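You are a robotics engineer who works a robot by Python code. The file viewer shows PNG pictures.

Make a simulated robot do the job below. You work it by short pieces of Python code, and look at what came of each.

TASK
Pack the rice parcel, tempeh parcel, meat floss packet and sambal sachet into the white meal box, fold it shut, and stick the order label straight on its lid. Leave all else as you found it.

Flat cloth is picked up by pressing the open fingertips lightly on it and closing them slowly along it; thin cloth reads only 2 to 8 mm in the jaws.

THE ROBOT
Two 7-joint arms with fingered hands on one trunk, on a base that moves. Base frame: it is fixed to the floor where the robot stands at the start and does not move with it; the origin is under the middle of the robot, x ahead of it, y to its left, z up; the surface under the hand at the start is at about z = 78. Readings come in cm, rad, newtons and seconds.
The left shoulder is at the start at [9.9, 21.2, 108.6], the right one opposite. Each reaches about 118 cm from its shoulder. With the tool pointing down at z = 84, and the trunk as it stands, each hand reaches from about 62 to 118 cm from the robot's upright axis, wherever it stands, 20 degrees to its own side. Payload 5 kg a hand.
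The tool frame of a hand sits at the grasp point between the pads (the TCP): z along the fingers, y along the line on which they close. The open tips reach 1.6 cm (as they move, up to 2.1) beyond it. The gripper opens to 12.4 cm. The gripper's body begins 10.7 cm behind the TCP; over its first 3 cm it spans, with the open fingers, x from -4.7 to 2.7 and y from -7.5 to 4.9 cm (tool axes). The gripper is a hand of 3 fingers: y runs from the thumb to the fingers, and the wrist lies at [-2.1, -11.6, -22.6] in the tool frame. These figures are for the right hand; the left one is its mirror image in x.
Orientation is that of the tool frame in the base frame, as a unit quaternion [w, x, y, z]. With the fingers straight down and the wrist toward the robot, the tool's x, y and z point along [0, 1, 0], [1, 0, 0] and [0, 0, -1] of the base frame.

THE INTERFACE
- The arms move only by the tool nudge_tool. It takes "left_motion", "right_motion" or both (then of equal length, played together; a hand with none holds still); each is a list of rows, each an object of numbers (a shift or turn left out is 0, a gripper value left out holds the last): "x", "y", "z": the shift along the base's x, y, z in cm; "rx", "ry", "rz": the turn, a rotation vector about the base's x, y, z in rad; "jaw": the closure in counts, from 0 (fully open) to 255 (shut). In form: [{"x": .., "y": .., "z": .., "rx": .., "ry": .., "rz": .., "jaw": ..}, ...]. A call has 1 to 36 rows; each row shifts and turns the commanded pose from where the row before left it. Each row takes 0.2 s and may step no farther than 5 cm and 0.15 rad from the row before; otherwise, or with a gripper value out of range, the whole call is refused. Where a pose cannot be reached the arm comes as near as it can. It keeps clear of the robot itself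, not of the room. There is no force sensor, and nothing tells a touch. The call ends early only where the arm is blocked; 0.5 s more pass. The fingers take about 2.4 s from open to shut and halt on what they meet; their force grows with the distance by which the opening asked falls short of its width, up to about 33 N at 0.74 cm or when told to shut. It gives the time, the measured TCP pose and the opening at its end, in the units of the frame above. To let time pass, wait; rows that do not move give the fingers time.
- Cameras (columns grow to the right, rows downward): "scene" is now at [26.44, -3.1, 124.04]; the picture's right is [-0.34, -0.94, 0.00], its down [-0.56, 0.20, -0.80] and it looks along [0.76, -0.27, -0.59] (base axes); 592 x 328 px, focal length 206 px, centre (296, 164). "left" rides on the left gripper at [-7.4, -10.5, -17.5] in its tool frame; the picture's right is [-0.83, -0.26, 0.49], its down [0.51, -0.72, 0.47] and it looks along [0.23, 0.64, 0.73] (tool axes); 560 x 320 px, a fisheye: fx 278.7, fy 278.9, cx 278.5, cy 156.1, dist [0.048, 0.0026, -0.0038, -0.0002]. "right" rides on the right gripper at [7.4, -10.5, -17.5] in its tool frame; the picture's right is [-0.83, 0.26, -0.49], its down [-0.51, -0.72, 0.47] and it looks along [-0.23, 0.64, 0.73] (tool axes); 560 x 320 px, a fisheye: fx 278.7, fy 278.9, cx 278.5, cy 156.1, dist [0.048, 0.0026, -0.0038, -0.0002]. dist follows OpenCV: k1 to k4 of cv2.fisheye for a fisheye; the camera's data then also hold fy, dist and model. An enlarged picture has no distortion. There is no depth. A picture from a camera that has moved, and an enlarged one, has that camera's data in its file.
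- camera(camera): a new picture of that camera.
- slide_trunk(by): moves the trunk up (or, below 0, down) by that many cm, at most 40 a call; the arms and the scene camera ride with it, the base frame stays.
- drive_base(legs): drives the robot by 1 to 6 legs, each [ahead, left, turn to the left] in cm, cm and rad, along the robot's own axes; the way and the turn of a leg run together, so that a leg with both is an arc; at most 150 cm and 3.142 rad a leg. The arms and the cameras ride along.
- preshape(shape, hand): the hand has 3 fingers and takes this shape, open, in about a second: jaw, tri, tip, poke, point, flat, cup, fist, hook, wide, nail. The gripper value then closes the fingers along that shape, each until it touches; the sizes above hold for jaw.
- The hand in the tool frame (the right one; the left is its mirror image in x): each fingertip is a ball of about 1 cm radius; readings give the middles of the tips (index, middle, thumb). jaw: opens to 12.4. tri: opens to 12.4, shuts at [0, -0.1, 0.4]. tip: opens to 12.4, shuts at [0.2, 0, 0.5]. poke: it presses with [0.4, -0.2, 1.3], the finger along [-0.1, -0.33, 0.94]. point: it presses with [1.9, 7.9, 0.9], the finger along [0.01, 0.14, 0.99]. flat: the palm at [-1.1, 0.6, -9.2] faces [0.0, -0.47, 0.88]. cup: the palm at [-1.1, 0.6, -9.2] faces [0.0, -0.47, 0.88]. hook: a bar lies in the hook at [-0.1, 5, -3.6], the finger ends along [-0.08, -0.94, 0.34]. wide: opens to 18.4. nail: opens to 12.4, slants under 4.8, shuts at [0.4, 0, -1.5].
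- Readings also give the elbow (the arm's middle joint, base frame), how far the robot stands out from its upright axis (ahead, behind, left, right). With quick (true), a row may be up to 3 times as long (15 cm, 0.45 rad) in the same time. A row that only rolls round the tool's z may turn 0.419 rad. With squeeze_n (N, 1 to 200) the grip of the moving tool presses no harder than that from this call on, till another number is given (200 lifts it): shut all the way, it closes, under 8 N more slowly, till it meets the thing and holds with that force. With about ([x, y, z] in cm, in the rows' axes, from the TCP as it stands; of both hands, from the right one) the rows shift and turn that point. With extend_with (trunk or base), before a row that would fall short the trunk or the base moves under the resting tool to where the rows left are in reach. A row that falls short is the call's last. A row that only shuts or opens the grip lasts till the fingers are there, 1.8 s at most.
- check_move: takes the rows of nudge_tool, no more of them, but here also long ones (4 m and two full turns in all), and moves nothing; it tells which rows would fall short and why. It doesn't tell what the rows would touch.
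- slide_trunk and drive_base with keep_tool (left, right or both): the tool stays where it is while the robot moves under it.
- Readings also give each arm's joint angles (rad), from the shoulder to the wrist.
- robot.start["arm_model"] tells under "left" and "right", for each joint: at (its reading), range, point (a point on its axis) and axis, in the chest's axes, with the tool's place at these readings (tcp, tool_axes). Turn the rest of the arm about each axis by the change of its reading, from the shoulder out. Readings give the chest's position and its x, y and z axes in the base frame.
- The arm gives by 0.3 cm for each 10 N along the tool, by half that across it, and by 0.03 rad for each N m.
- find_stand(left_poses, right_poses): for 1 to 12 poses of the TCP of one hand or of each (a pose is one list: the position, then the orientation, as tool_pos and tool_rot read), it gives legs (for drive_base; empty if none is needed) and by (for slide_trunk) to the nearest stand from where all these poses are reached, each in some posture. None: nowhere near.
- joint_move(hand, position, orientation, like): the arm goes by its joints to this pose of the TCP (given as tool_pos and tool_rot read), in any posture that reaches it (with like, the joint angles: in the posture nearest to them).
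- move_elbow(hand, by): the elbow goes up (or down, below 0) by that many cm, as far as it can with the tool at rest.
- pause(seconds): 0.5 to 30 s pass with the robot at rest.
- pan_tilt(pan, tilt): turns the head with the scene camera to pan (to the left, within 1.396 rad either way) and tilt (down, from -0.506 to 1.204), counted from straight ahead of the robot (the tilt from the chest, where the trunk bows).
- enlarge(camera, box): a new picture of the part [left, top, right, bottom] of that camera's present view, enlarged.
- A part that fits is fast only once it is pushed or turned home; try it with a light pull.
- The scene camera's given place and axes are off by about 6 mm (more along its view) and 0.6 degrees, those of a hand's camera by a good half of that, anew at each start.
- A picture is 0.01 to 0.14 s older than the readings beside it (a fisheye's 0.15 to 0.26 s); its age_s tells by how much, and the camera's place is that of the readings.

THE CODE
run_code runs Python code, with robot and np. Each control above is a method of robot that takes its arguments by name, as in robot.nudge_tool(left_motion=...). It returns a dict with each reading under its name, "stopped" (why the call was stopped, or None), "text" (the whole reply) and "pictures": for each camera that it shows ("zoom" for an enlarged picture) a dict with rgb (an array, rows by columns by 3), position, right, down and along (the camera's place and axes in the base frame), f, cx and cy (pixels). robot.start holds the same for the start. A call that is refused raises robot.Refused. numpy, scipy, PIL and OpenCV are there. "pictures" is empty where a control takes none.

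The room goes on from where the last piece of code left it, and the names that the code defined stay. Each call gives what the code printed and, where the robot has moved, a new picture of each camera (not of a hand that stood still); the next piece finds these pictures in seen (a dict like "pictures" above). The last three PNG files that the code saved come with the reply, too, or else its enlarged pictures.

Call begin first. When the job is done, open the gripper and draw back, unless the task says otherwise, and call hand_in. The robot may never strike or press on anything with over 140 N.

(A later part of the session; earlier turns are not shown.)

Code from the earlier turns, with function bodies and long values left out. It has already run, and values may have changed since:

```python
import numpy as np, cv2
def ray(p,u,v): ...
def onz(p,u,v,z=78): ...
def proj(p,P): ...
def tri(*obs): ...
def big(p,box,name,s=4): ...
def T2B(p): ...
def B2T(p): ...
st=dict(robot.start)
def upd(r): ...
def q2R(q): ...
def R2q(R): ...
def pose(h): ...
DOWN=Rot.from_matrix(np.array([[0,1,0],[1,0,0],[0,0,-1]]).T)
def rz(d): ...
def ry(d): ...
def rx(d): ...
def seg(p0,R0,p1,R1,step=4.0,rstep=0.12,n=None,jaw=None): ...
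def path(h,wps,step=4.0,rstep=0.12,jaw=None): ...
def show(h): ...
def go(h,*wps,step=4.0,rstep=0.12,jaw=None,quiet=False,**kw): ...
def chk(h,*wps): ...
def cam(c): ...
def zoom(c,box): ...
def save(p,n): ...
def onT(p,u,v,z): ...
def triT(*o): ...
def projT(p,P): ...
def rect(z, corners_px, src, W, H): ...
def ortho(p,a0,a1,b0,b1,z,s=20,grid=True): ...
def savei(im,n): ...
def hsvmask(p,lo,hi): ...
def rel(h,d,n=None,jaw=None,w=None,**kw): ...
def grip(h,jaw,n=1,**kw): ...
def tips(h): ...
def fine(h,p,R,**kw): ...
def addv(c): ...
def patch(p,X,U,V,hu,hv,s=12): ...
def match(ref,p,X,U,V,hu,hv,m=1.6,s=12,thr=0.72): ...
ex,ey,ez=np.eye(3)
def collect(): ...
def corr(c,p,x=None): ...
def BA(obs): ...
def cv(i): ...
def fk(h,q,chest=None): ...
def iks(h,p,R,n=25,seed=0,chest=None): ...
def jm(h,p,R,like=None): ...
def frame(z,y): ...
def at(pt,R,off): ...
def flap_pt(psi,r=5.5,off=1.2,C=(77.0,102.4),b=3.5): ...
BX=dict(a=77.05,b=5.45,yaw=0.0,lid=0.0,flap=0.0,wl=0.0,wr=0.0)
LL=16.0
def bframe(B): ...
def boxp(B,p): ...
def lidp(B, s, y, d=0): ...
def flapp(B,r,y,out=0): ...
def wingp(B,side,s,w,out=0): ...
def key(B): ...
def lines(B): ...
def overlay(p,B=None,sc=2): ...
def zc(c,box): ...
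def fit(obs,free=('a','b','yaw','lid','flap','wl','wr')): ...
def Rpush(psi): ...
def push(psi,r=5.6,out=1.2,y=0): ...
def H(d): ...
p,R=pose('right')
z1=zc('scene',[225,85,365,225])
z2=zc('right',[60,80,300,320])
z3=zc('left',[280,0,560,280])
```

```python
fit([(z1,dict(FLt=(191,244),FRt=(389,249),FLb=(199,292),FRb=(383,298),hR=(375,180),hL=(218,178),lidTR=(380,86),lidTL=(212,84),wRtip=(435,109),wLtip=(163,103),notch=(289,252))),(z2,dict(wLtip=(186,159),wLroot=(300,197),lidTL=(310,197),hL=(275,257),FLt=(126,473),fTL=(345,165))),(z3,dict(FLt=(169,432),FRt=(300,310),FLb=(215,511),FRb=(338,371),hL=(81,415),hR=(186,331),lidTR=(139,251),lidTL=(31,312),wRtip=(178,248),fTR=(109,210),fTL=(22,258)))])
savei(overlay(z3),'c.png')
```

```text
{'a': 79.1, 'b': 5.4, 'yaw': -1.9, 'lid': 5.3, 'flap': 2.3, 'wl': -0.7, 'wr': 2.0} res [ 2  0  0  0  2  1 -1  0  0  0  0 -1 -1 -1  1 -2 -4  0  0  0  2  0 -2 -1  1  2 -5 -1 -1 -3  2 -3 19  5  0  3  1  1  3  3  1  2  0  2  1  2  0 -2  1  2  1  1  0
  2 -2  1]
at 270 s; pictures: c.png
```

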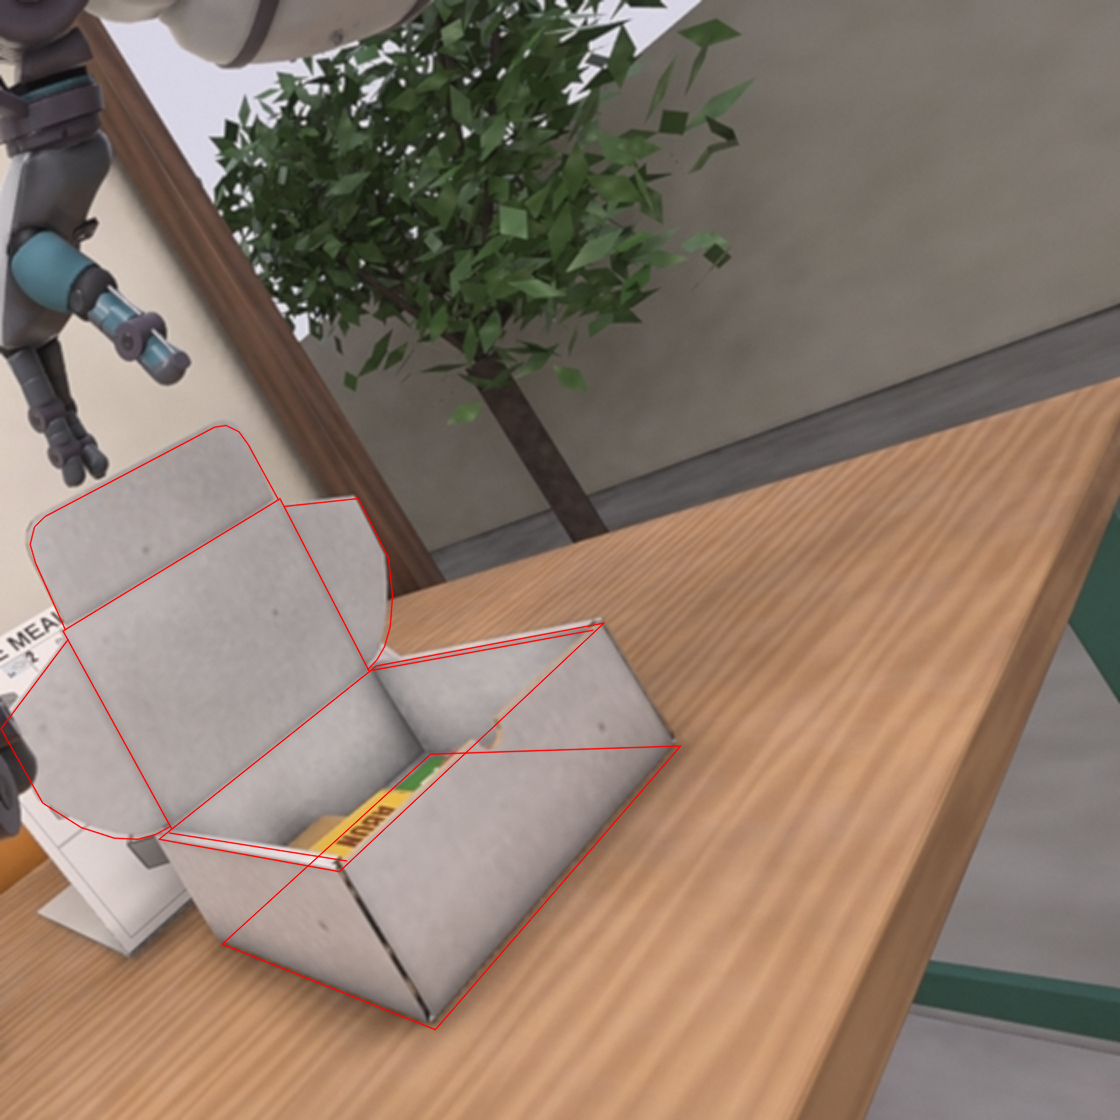

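```python
BF=dict(BX)
def pinchpose(lam,psi,r=6.2,pitch=None,dz=0):
    B=dict(BF,lid=lam,flap=psi)
    return flapp(B,r,0)+[0,0,dz], rz(BF['yaw'])*ry(-(lam+psi if pitch is None else pitch))*DOWN
def lam_of(psi,g,r=5.8): return g-np.degrees(np.arctan2(r*np.sin(np.radians(psi)),LL+r*np.cos(np.radians(psi))))
wps=[pinchpose(lam_of(a,np.interp(a,[2,20],[5.5,0])),a,dz=-0.2) for a in (10,20,30,45,60,75,85)]
chk('right',pinchpose(5.3,2.3,r=11),pinchpose(5.3,2.3),*wps)
go('right',pinchpose(5.3,2.3,r=11),jaw=190,squeeze_n=20)
grip('right',190)
fine('right',*pinchpose(5.3,2.3),step=1.5)
grip('right',255,n=3,squeeze_n=20); show('right')
z3=zc('left',[270,10,440,180]); savei(overlay(z3),'c.png')
```

```text
every row is in reach
right fingertips at the last pose, as now bent (base frame): [[80.2, -18.9, 109.8], [79.5, -21.3, 110.0], [74.2, -17.7, 97.0]]
right pos [ 76.24   5.64 113.07] y [ 0.99 -0.03  0.13] z [ 0.13  0.   -0.99] gap 7.92 q [2.403, 0.429, -1.339, 1.532, 1.051, -1.55, 1.082] elbow [ 42.01 -32.82 119.39] t 272.8
right gap 3.45 tips [[0.78, 2.57, 0.52], [-1.55, 2.71, 0.45], [-0.08, -2.85, 0.37]]
right pos [ 76.73   5.52 108.72] y [ 0.99 -0.03  0.13] z [ 0.13 -0.01 -0.99] gap 3.12 q [2.349, 0.442, -1.347, 1.569, 0.993, -1.527, 1.105] elbow [ 42.54 -33.68 116.67] t 275.4
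right gap 0.0 tips [[0.8, 0.82, 0.38], [-1.48, 0.93, 0.46], [-0.01, -0.89, 0.22]]
right pos [ 76.74   5.52 108.69] y [ 0.99 -0.03  0.13] z [ 0.13 -0.01 -0.99] gap 0.0 q [2.349, 0.442, -1.347, 1.569, 0.993, -1.527, 1.105] elbow [ 42.54 -33.68 116.67] t 277.3
at 277 s; pictures: scene, right, c.png
```

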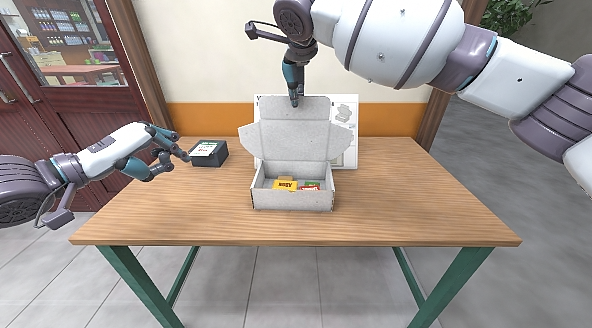

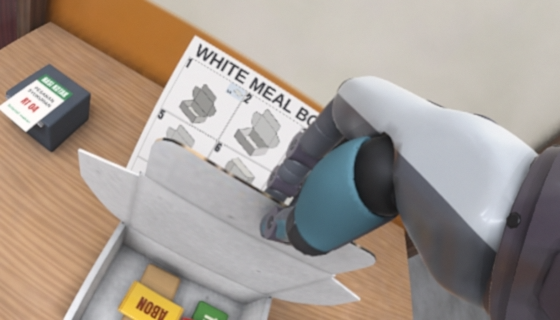

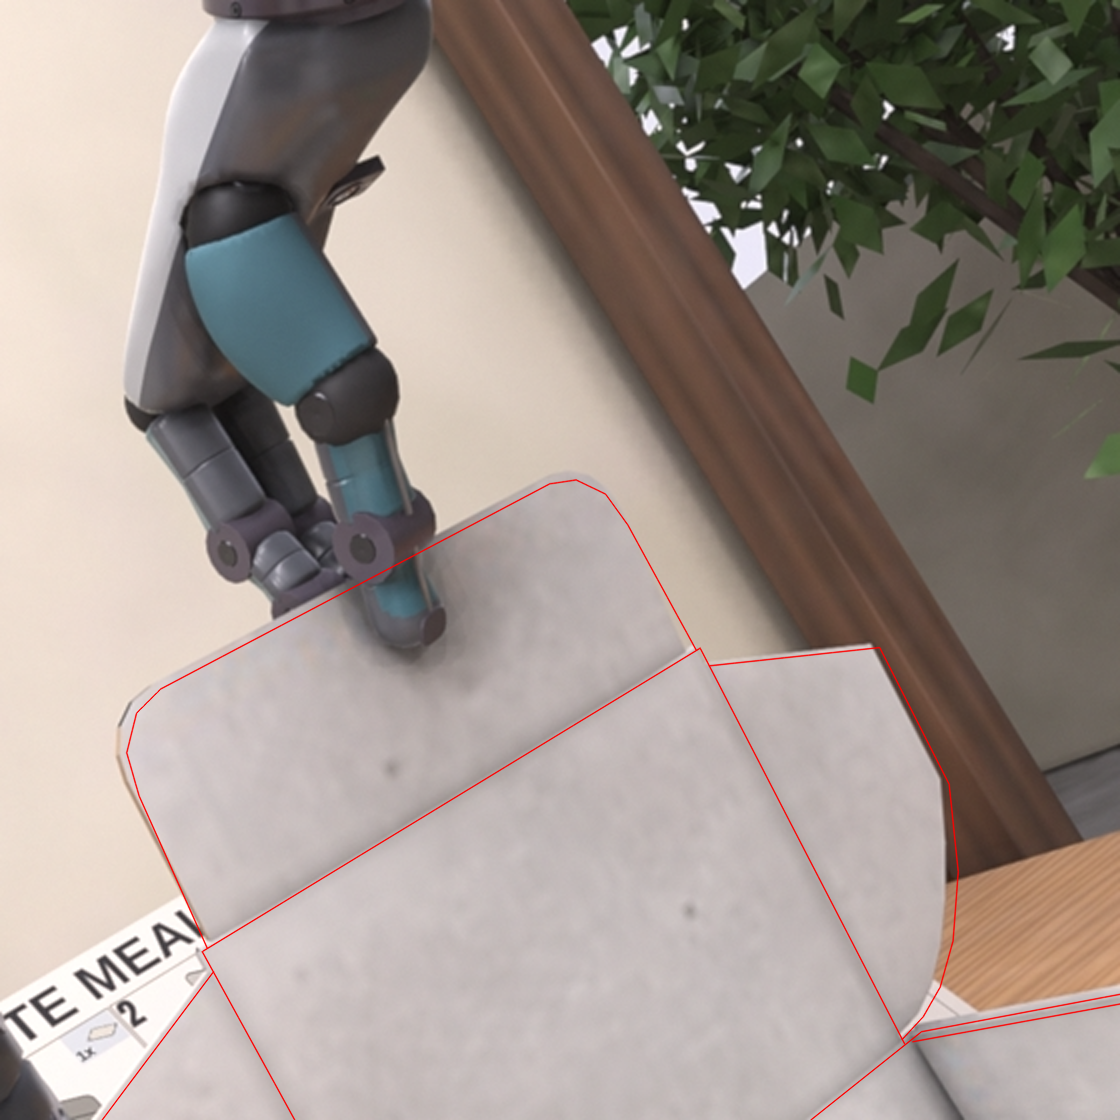

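```python
NOM={}
def rows_from(h,wps,step,rstep,jaw=None):
    p,R=NOM[h]; rows=[]
    for p1,R1 in wps:
        p1=np.array(p1,float); rows+=seg(p,R,p1,R1,step,rstep,jaw=jaw); p,R=p1,R1
    NOM[h]=(p,R); return rows
def gon(h,*wps,step=1.0,rstep=0.06,jaw=None,**kw):
    rows=rows_from(h,wps,step,rstep,jaw)
    for i in range(0,len(rows),36):
        r=upd(robot.nudge_tool(**{h+'_motion':rows[i:i+36]},**kw))
        if r.get('stopped'): print(r['text'][:600]); break
    show(h); p,R=pose(h); print('  dev',p-NOM[h][0],np.degrees((R*NOM[h][1].inv()).as_rotvec()),st[h+'_fingertips'])
NOM['right']=pinchpose(5.3,2.3)
gon('right',*[pinchpose(lam_of(a,np.interp(a,[2,25],[5.5,0])),a,dz=-0.3) for a in (10,15,20,25,30,37,45)])
Bp=dict(BF,lid=lam_of(45,0),flap=45)
z3=zc('left',[260,30,520,300]); savei(overlay(z3,Bp),'c.png')
```

```text
right pos [ 78.46   5.44 107.96] y [ 0.83 -0.03  0.56] z [ 0.56 -0.02 -0.83] gap 0.1 q [2.288, 0.522, -1.45, 1.803, 0.485, -1.395, 1.361] elbow [ 41.3  -37.22 113.48] t 279.7
  dev [-0.41  0.    1.01] [ 0.22 -0.56 -0.07] [[0.81, 1.01, 0.42], [-1.55, 0.91, 0.57], [0.05, -0.65, 0.26]]
at 280 s; pictures: scene, right, c.png
```

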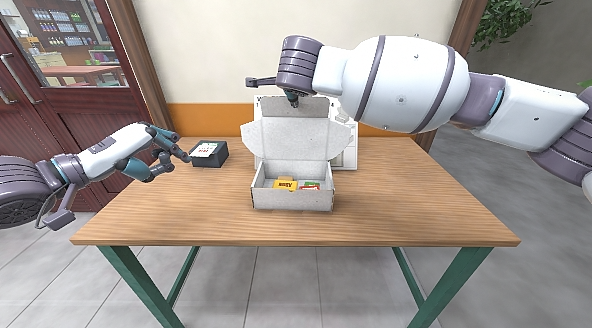

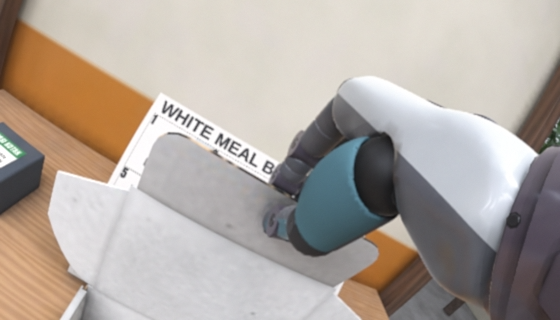

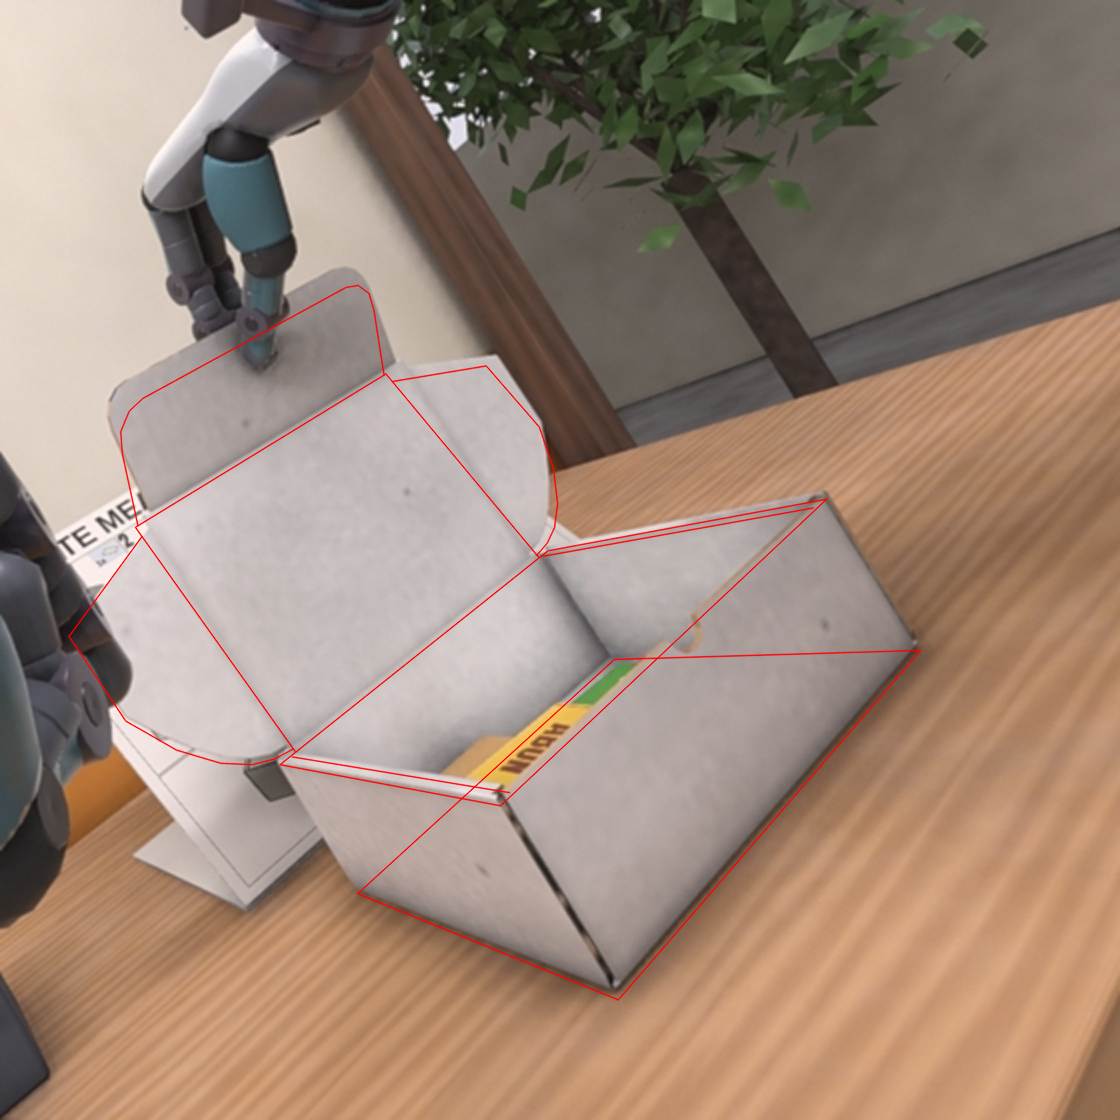

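```python
gon('right',*[pinchpose(lam_of(a,0),a,dz=0.0) for a in (52,60,68,76,85)])
Bp=dict(BF,lid=lam_of(85,0),flap=85)
z3=zc('left',[260,30,520,300]); savei(overlay(z3,Bp),'c.png')
```

```text
right pos [ 78.57   5.65 104.4 ] y [ 0.41 -0.02  0.91] z [ 0.91 -0.03 -0.41] gap 0.0 q [2.129, 0.55, -1.628, 1.908, -0.325, -1.422, 1.681] elbow [ 41.   -38.19 106.37] t 282.3
  dev [-0.15  0.2   0.35] [ 0.19 -0.19 -0.15] [[0.86, 0.94, 0.53], [-1.65, 0.94, 0.51], [-0.04, -0.94, 0.32]]
at 282 s; pictures: scene, right, c.png
```

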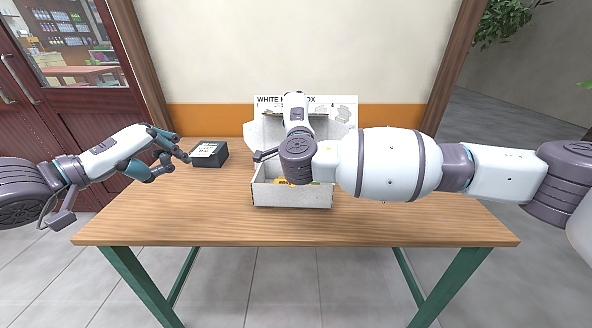

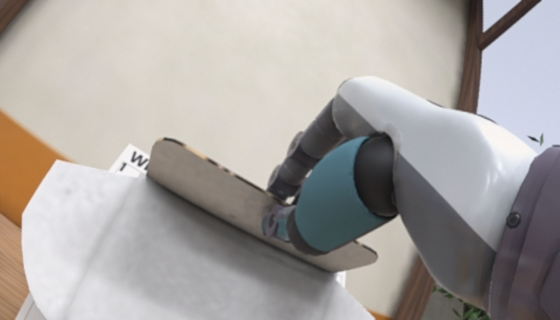

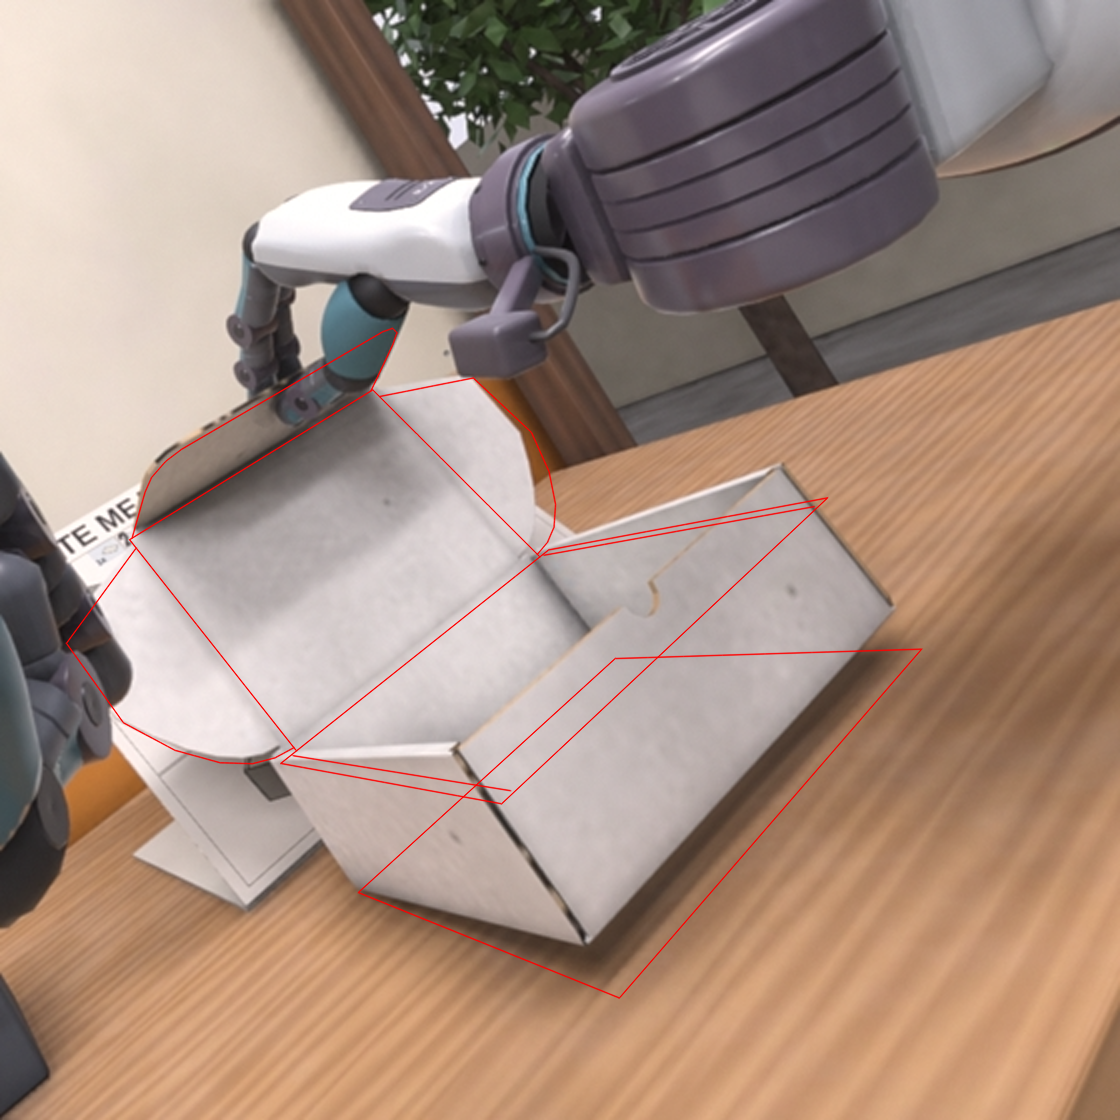

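```python
w=[pinchpose(lam_of(85,4),85,pitch=68),pinchpose(lam_of(85,9),85,pitch=72,dz=-0.1),pinchpose(lam_of(92,10),92,pitch=77,dz=-0.15),pinchpose(lam_of(100,11),100,pitch=82,dz=-0.2)]
chk('right',*w)
gon('right',*w,step=0.7,squeeze_n=12)
Bp=dict(BF,lid=lam_of(100,11),flap=100)
z3=zc('left',[260,30,520,300]); savei(overlay(z3,Bp),'c.png')
```

```text
every row is in reach
right fingertips at the last pose, as now bent (base frame): [[74.5, -17.5, 102.4], [73.7, -19.9, 102.4], [73.8, -18.1, 100.7]]
right pos [ 75.46   5.71 102.19] y [ 0.13 -0.    0.99] z [ 0.99 -0.03 -0.13] gap 0.0 q [2.056, 0.546, -1.724, 1.913, -0.723, -1.531, 1.791] elbow [ 40.5  -37.99 101.88] t 284.6
  dev [-0.16  0.17  0.24] [-0.1  -0.28  0.3 ] [[0.86, 0.94, 0.53], [-1.65, 0.88, 0.49], [-0.01, -0.92, 0.33]]
at 285 s; pictures: scene, right, c.png
```

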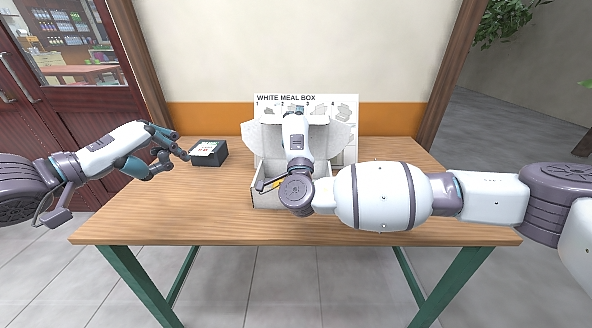

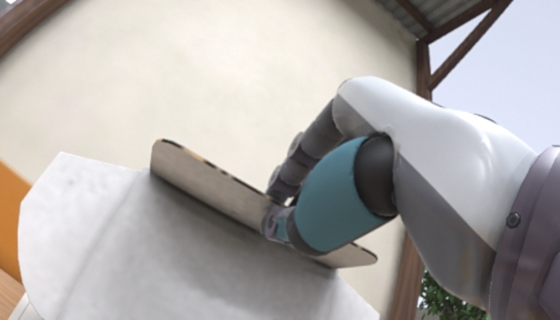

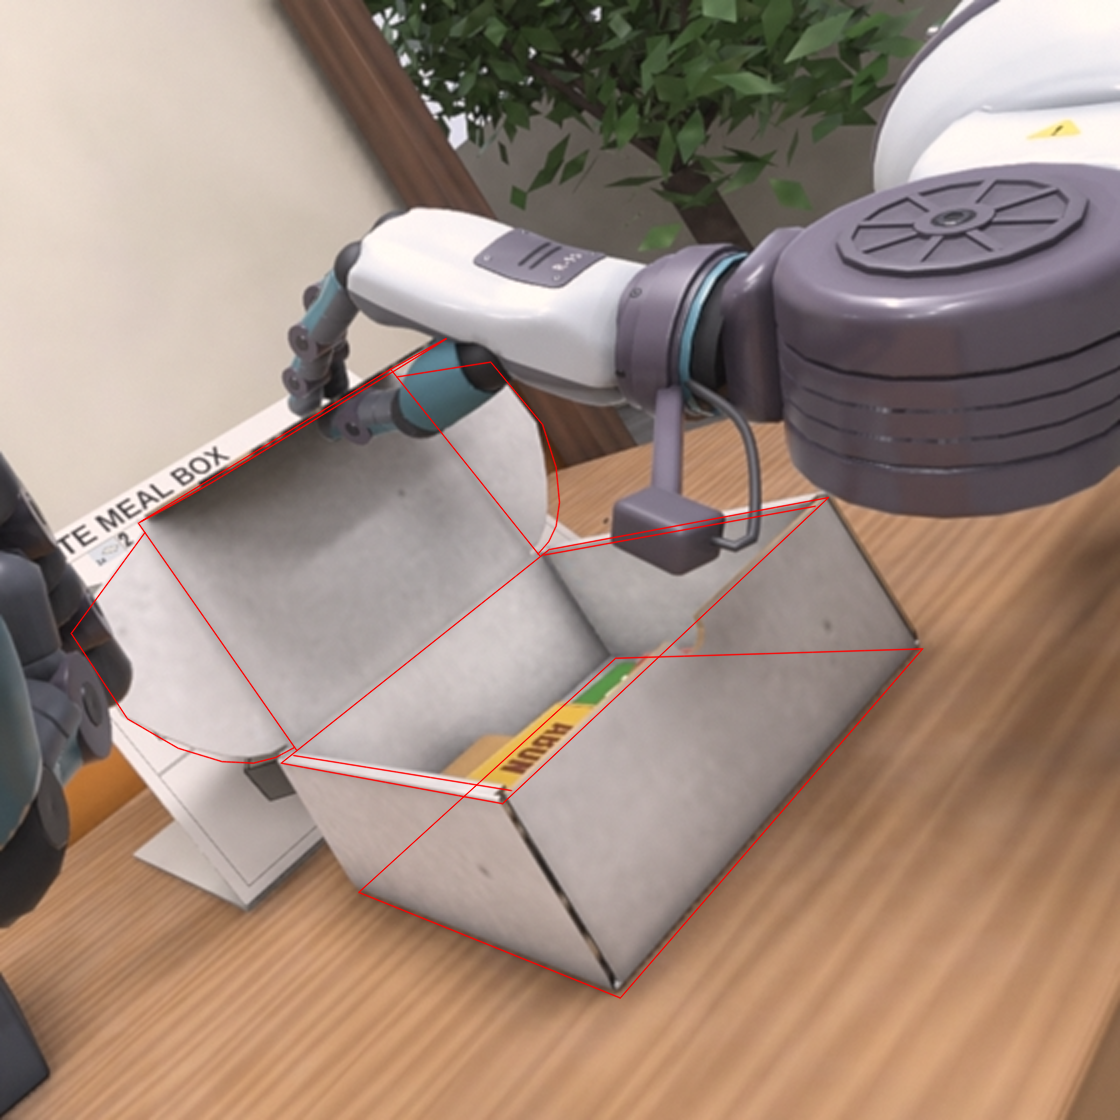

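```python
grip('right',90,squeeze_n=20,n=3)
z3=zc('left',[260,30,520,300]); save(z3,'c.png')
upd(robot.pause(seconds=3))
z4=zc('left',[260,30,520,300]); savei(overlay(z4,dict(BF,lid=0,flap=80)),'b.png')
```

```text
right gap 8.07 tips [[0.95, 4.96, 0.47], [-1.61, 4.94, 0.52], [0.03, -5.04, 0.41]]
at 290 s; pictures: scene, right, c.png, b.png
```

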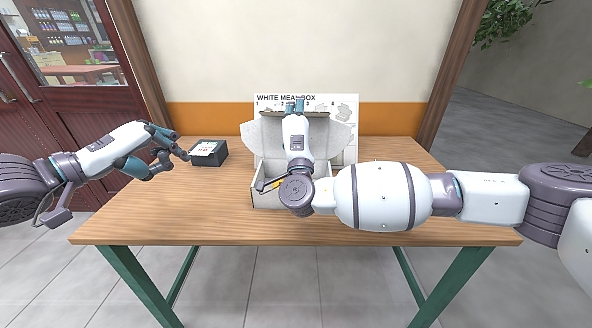

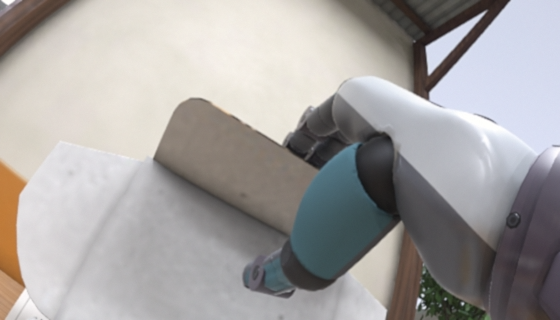

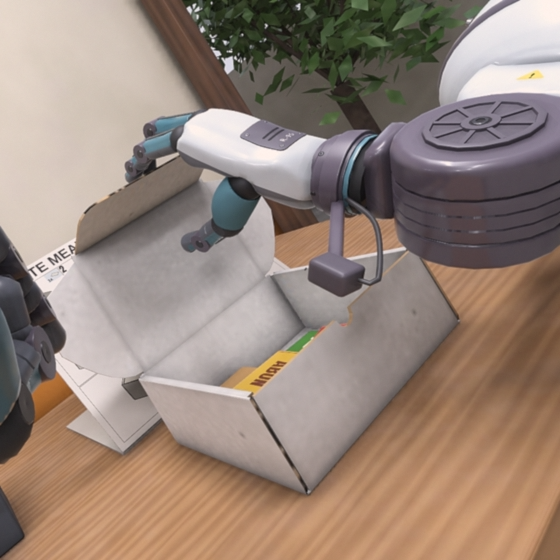

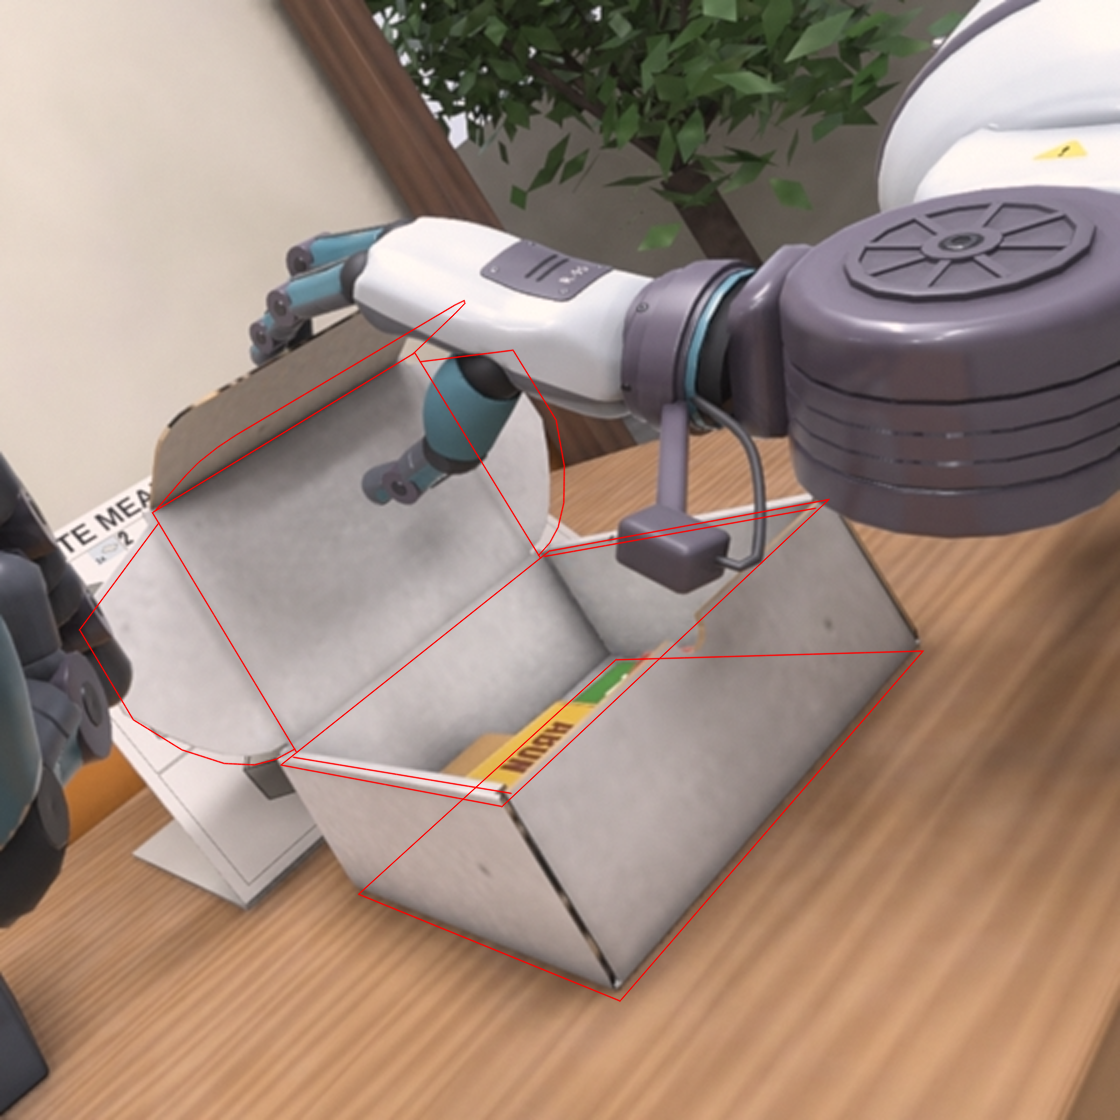

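```python
p,R=NOM['right']
gon('right',(p+[-1.5,0,4],rz(BF['yaw'])*ry(-72)*DOWN),step=1.5)
z3=zc('left',[260,30,520,300]); save(z3,'c.png')
z2=zc('right',[0,40,300,320]); save(z2,'b.png')
```

```text
right pos [ 74.15   5.49 105.98] y [ 0.31 -0.01  0.95] z [ 0.95 -0.03 -0.31] gap 8.07 q [2.133, 0.572, -1.639, 2.016, -0.436, -1.515, 1.665] elbow [ 40.41 -39.05 105.15] t 291.5
  dev [ 0.02 -0.06  0.03] [ 0.07  0.06 -0.16] [[0.95, 4.96, 0.47], [-1.61, 4.94, 0.52], [0.03, -5.04, 0.41]]
at 291 s; pictures: scene, right, c.png, b.png
```

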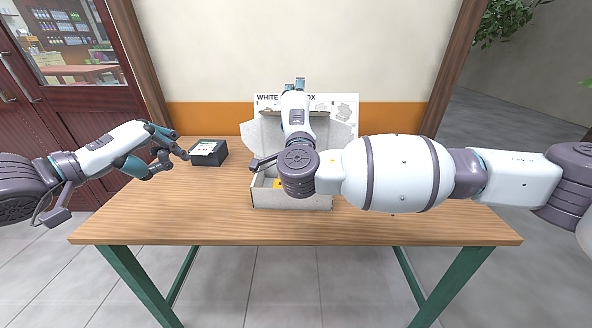

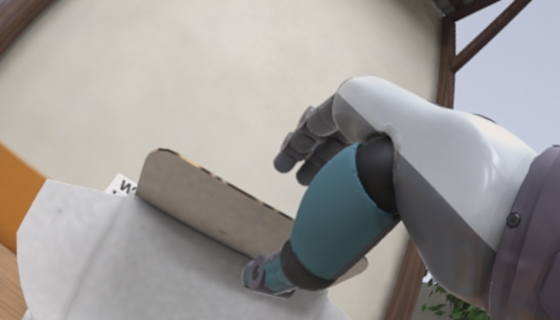

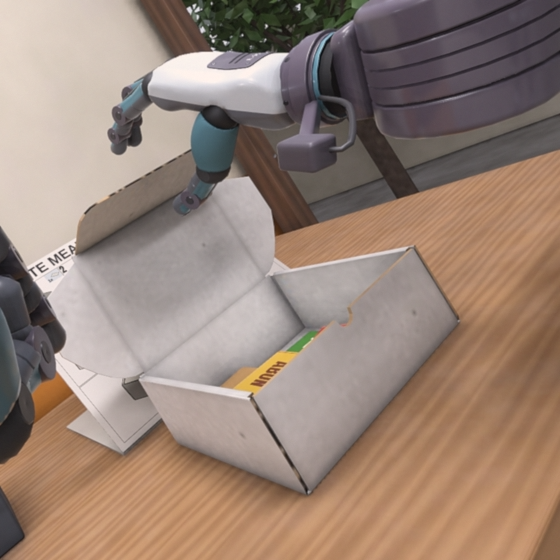

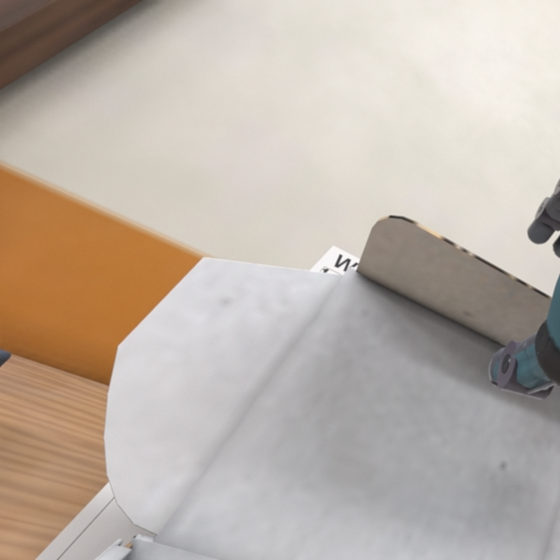

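```python
fit([(z3,dict(FLt=(252,395),FRt=(413,248),FLb=(309,493),FRb=(459,320),hL=(142,379),hR=(267,275),lidTL=(77,254),wRtip=(248,177),fTL=(97,204))),(z2,dict(wLtip=(203,258),wL2=(118,347),lidTL=(357,270),hL=(135,538),fTL=(402,219)))])
savei(overlay(z2),'b.png')
```

```text
{'a': 79.5, 'b': 5.0, 'yaw': -1.7, 'lid': -2.7, 'flap': 64.6, 'wl': 0.3, 'wr': -3.1} res [-1  4 -2  0  0  1 -2  3  1 -1  6 -1 -1  2  1  1  1  0  2 -1  0  1 -1 -4  0  2 16  1]
at 291 s; pictures: b.png
```

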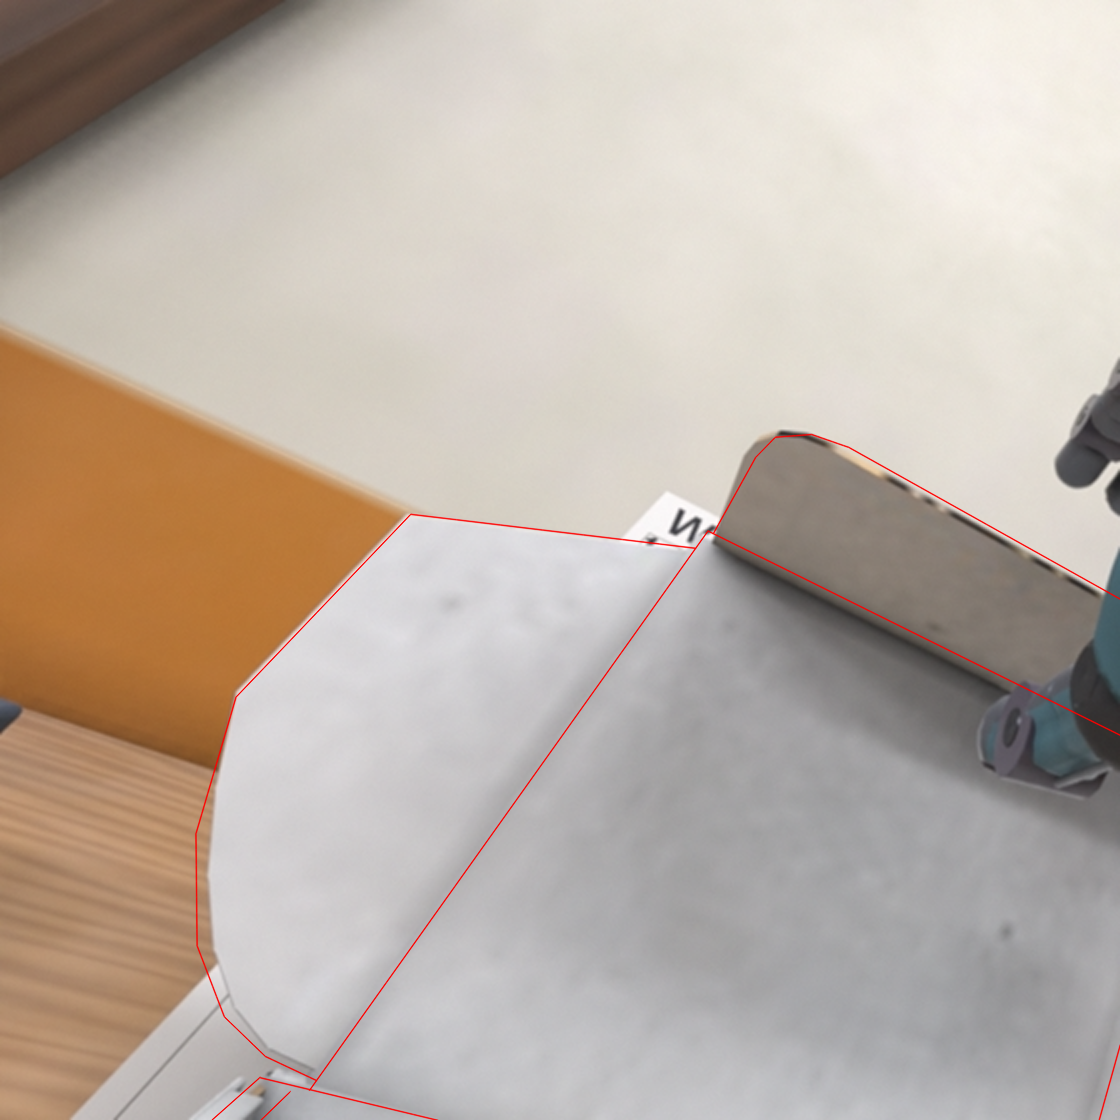

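```python
p,R=pose('right')
go('right',(p+[-11,-2,1],None),([62,-18,106],ry(-40)*DOWN),step=3)
upd(robot.preshape(shape='jaw',hand='left'))
BF=dict(BX)
SG={'left':1,'right':-1}
def lidR(B): return rz(B['yaw'])*ry(-B['lid'])
def wpose(h,om,hh,lam,s=10.6,w=5.1,beta=40,lamh=None,back=0,out=0):
    sg=SG[h]; B=dict(BF,lid=lam,wl=om,wr=om); c=wingp(B,sg,s,w,out)
    t=np.radians(hh); b=np.radians(beta)
    u=np.array([-np.sin(t),sg*np.cos(t),0]); n=np.array([np.cos(t),sg*np.sin(t),0])
    R=lidR(dict(B,lid=lam if lamh is None else lamh))*frame(-np.cos(b)*u-np.sin(b)*ez,n)
    return c-R.apply([0,0,0.45+back]),R
def both(wl,wr,step=1.0,rstep=0.06,jaw=None,check=False,**kw):
    L_,R_=[],[]; (pl,Rl),(pr,Rr)=NOM['left'],NOM['right']
    for (p1,R1),(p2,R2) in zip(wl,wr):
        n=max(len(seg(pl,Rl,p1,R1,step,rstep)),len(seg(pr,Rr,p2,R2,step,rstep)))
        L_+=seg(pl,Rl,p1,R1,n=n,jaw=jaw); R_+=seg(pr,Rr,p2,R2,n=n,jaw=jaw); pl,Rl,pr,Rr=np.array(p1,float),R1,np.array(p2,float),R2
    if check:
        print(robot.check_move(left_motion=L_,right_motion=R_)['text'][:900]); return
    NOM['left']=(pl,Rl);NOM['right']=(pr,Rr)
    for i in range(0,len(L_),36):
        r=upd(robot.nudge_tool(left_motion=L_[i:i+36],right_motion=R_[i:i+36],**kw))
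        if r.get('stopped'): print(r['text'][:600]); break
    for h in('left','right'):
        show(h); p,R=pose(h); print('  dev',p-NOM[h][0],np.degrees((R*NOM[h][1].inv()).as_rotvec()),st[h+'_fingertips'])
def sync():
    for h in('left','right'): NOM[h]=pose(h)
def W2(L): return [[wpose(h,*a,**k) for a,k in L] for h in('left','right')]
sync()
plan=[((0,0,-3),dict(back=7)),((0,0,-3),{}),((30,30,-3),{}),((60,52,-3),{}),((95,62,-3),{}),((95,62,20),dict(lamh=10)),((95,62,40),dict(lamh=22))]
both(*W2(plan),step=40,rstep=1,check=True)
print(W2(plan[:1]))
```

```text
right pos [ 61.96 -17.98 106.  ] y [ 0.77 -0.    0.64] z [ 0.64  0.   -0.77] gap 8.07 q [2.356, 1.203, -1.496, 2.374, 0.466, -1.223, 1.379] elbow [ 19.   -59.65 110.44] t 295.1
every row is in reach
left fingertips at the last pose, as now bent (base frame): [[75.7, -1.5, 93.2], [75.6, -0.2, 91.1], [65.6, -10.4, 90.2]]
right fingertips at the last pose, as now bent (base frame): [[64.3, -30.6, 92.9], [63.5, -31.2, 90.6], [62.7, -21.0, 90.3]]
[[(array([ 80.94,  27.05, 101.77]), Rotation.from_matrix(array([[-0.02,  1.  , -0.06],
                            [ 0.64, -0.03, -0.76],
                            [-0.76, -0.05, -0.64]])))], [(array([ 79.63, -17.04, 101.77]), Rotation.from_matrix(array([[ 0.06,  1.  , -0.01],
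                            [ 0.64, -0.03,  0.77],
                            [ 0.76, -0.05, -0.64]])))]]
at 296 s; pictures: scene, right, left
```

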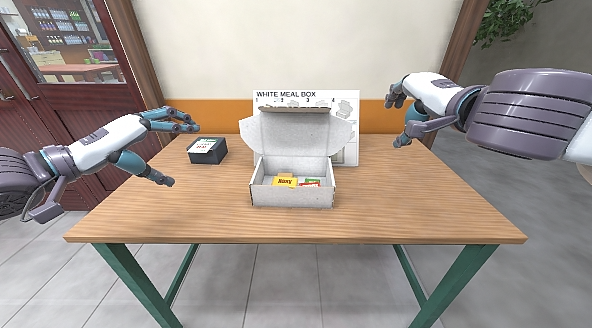

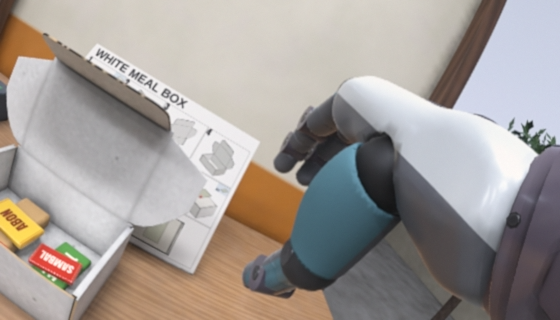

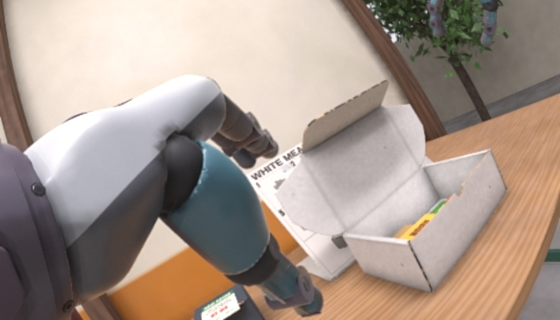

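```python
sync()
wl,wr=W2([((0,0,-3),dict(back=7))])
both([(np.array([70,34,103]),ry(-15)*wl[0][1])]+wl,[(np.array([71,-24,104]),ry(-15)*wr[0][1])]+wr,step=3,rstep=0.12,jaw=165)
z1=zc('scene',[225,85,365,225]); z2=zc('right',[0,0,320,320]); z3=zc('left',[240,0,560,320])
savei(overlay(z1),'a.png');savei(overlay(z2),'b.png');savei(overlay(z3),'c.png')
```

```text
left pos [ 80.98  27.18 102.14] y [ 1.   -0.03 -0.05] z [-0.06 -0.76 -0.65] gap 4.38 q [1.792, 0.752, -0.681, 1.375, 1.546, -1.168, 0.682] elbow [32.42 57.04 96.3 ] t 302.4
  dev [0.04 0.13 0.37] [0.28 0.04 0.01] [[-0.85, 3.08, 0.45], [1.44, 3.19, 0.49], [0.05, -3.32, 0.3]]
right pos [ 79.55 -16.69 101.88] y [ 1.   -0.03 -0.05] z [-0.01  0.77 -0.64] gap 4.21 q [2.265, 0.976, -1.511, 1.491, 1.932, -0.728, 0.745] elbow [ 28.37 -54.   110.2 ] t 302.4
  dev [-0.08  0.35  0.11] [-0.04 -0.2   0.01] [[0.9, 3.21, 0.51], [-1.59, 3.16, 0.51], [-0.01, -3.22, 0.45]]
at 302 s; pictures: scene, right, left, a.png, b.png, c.png
```

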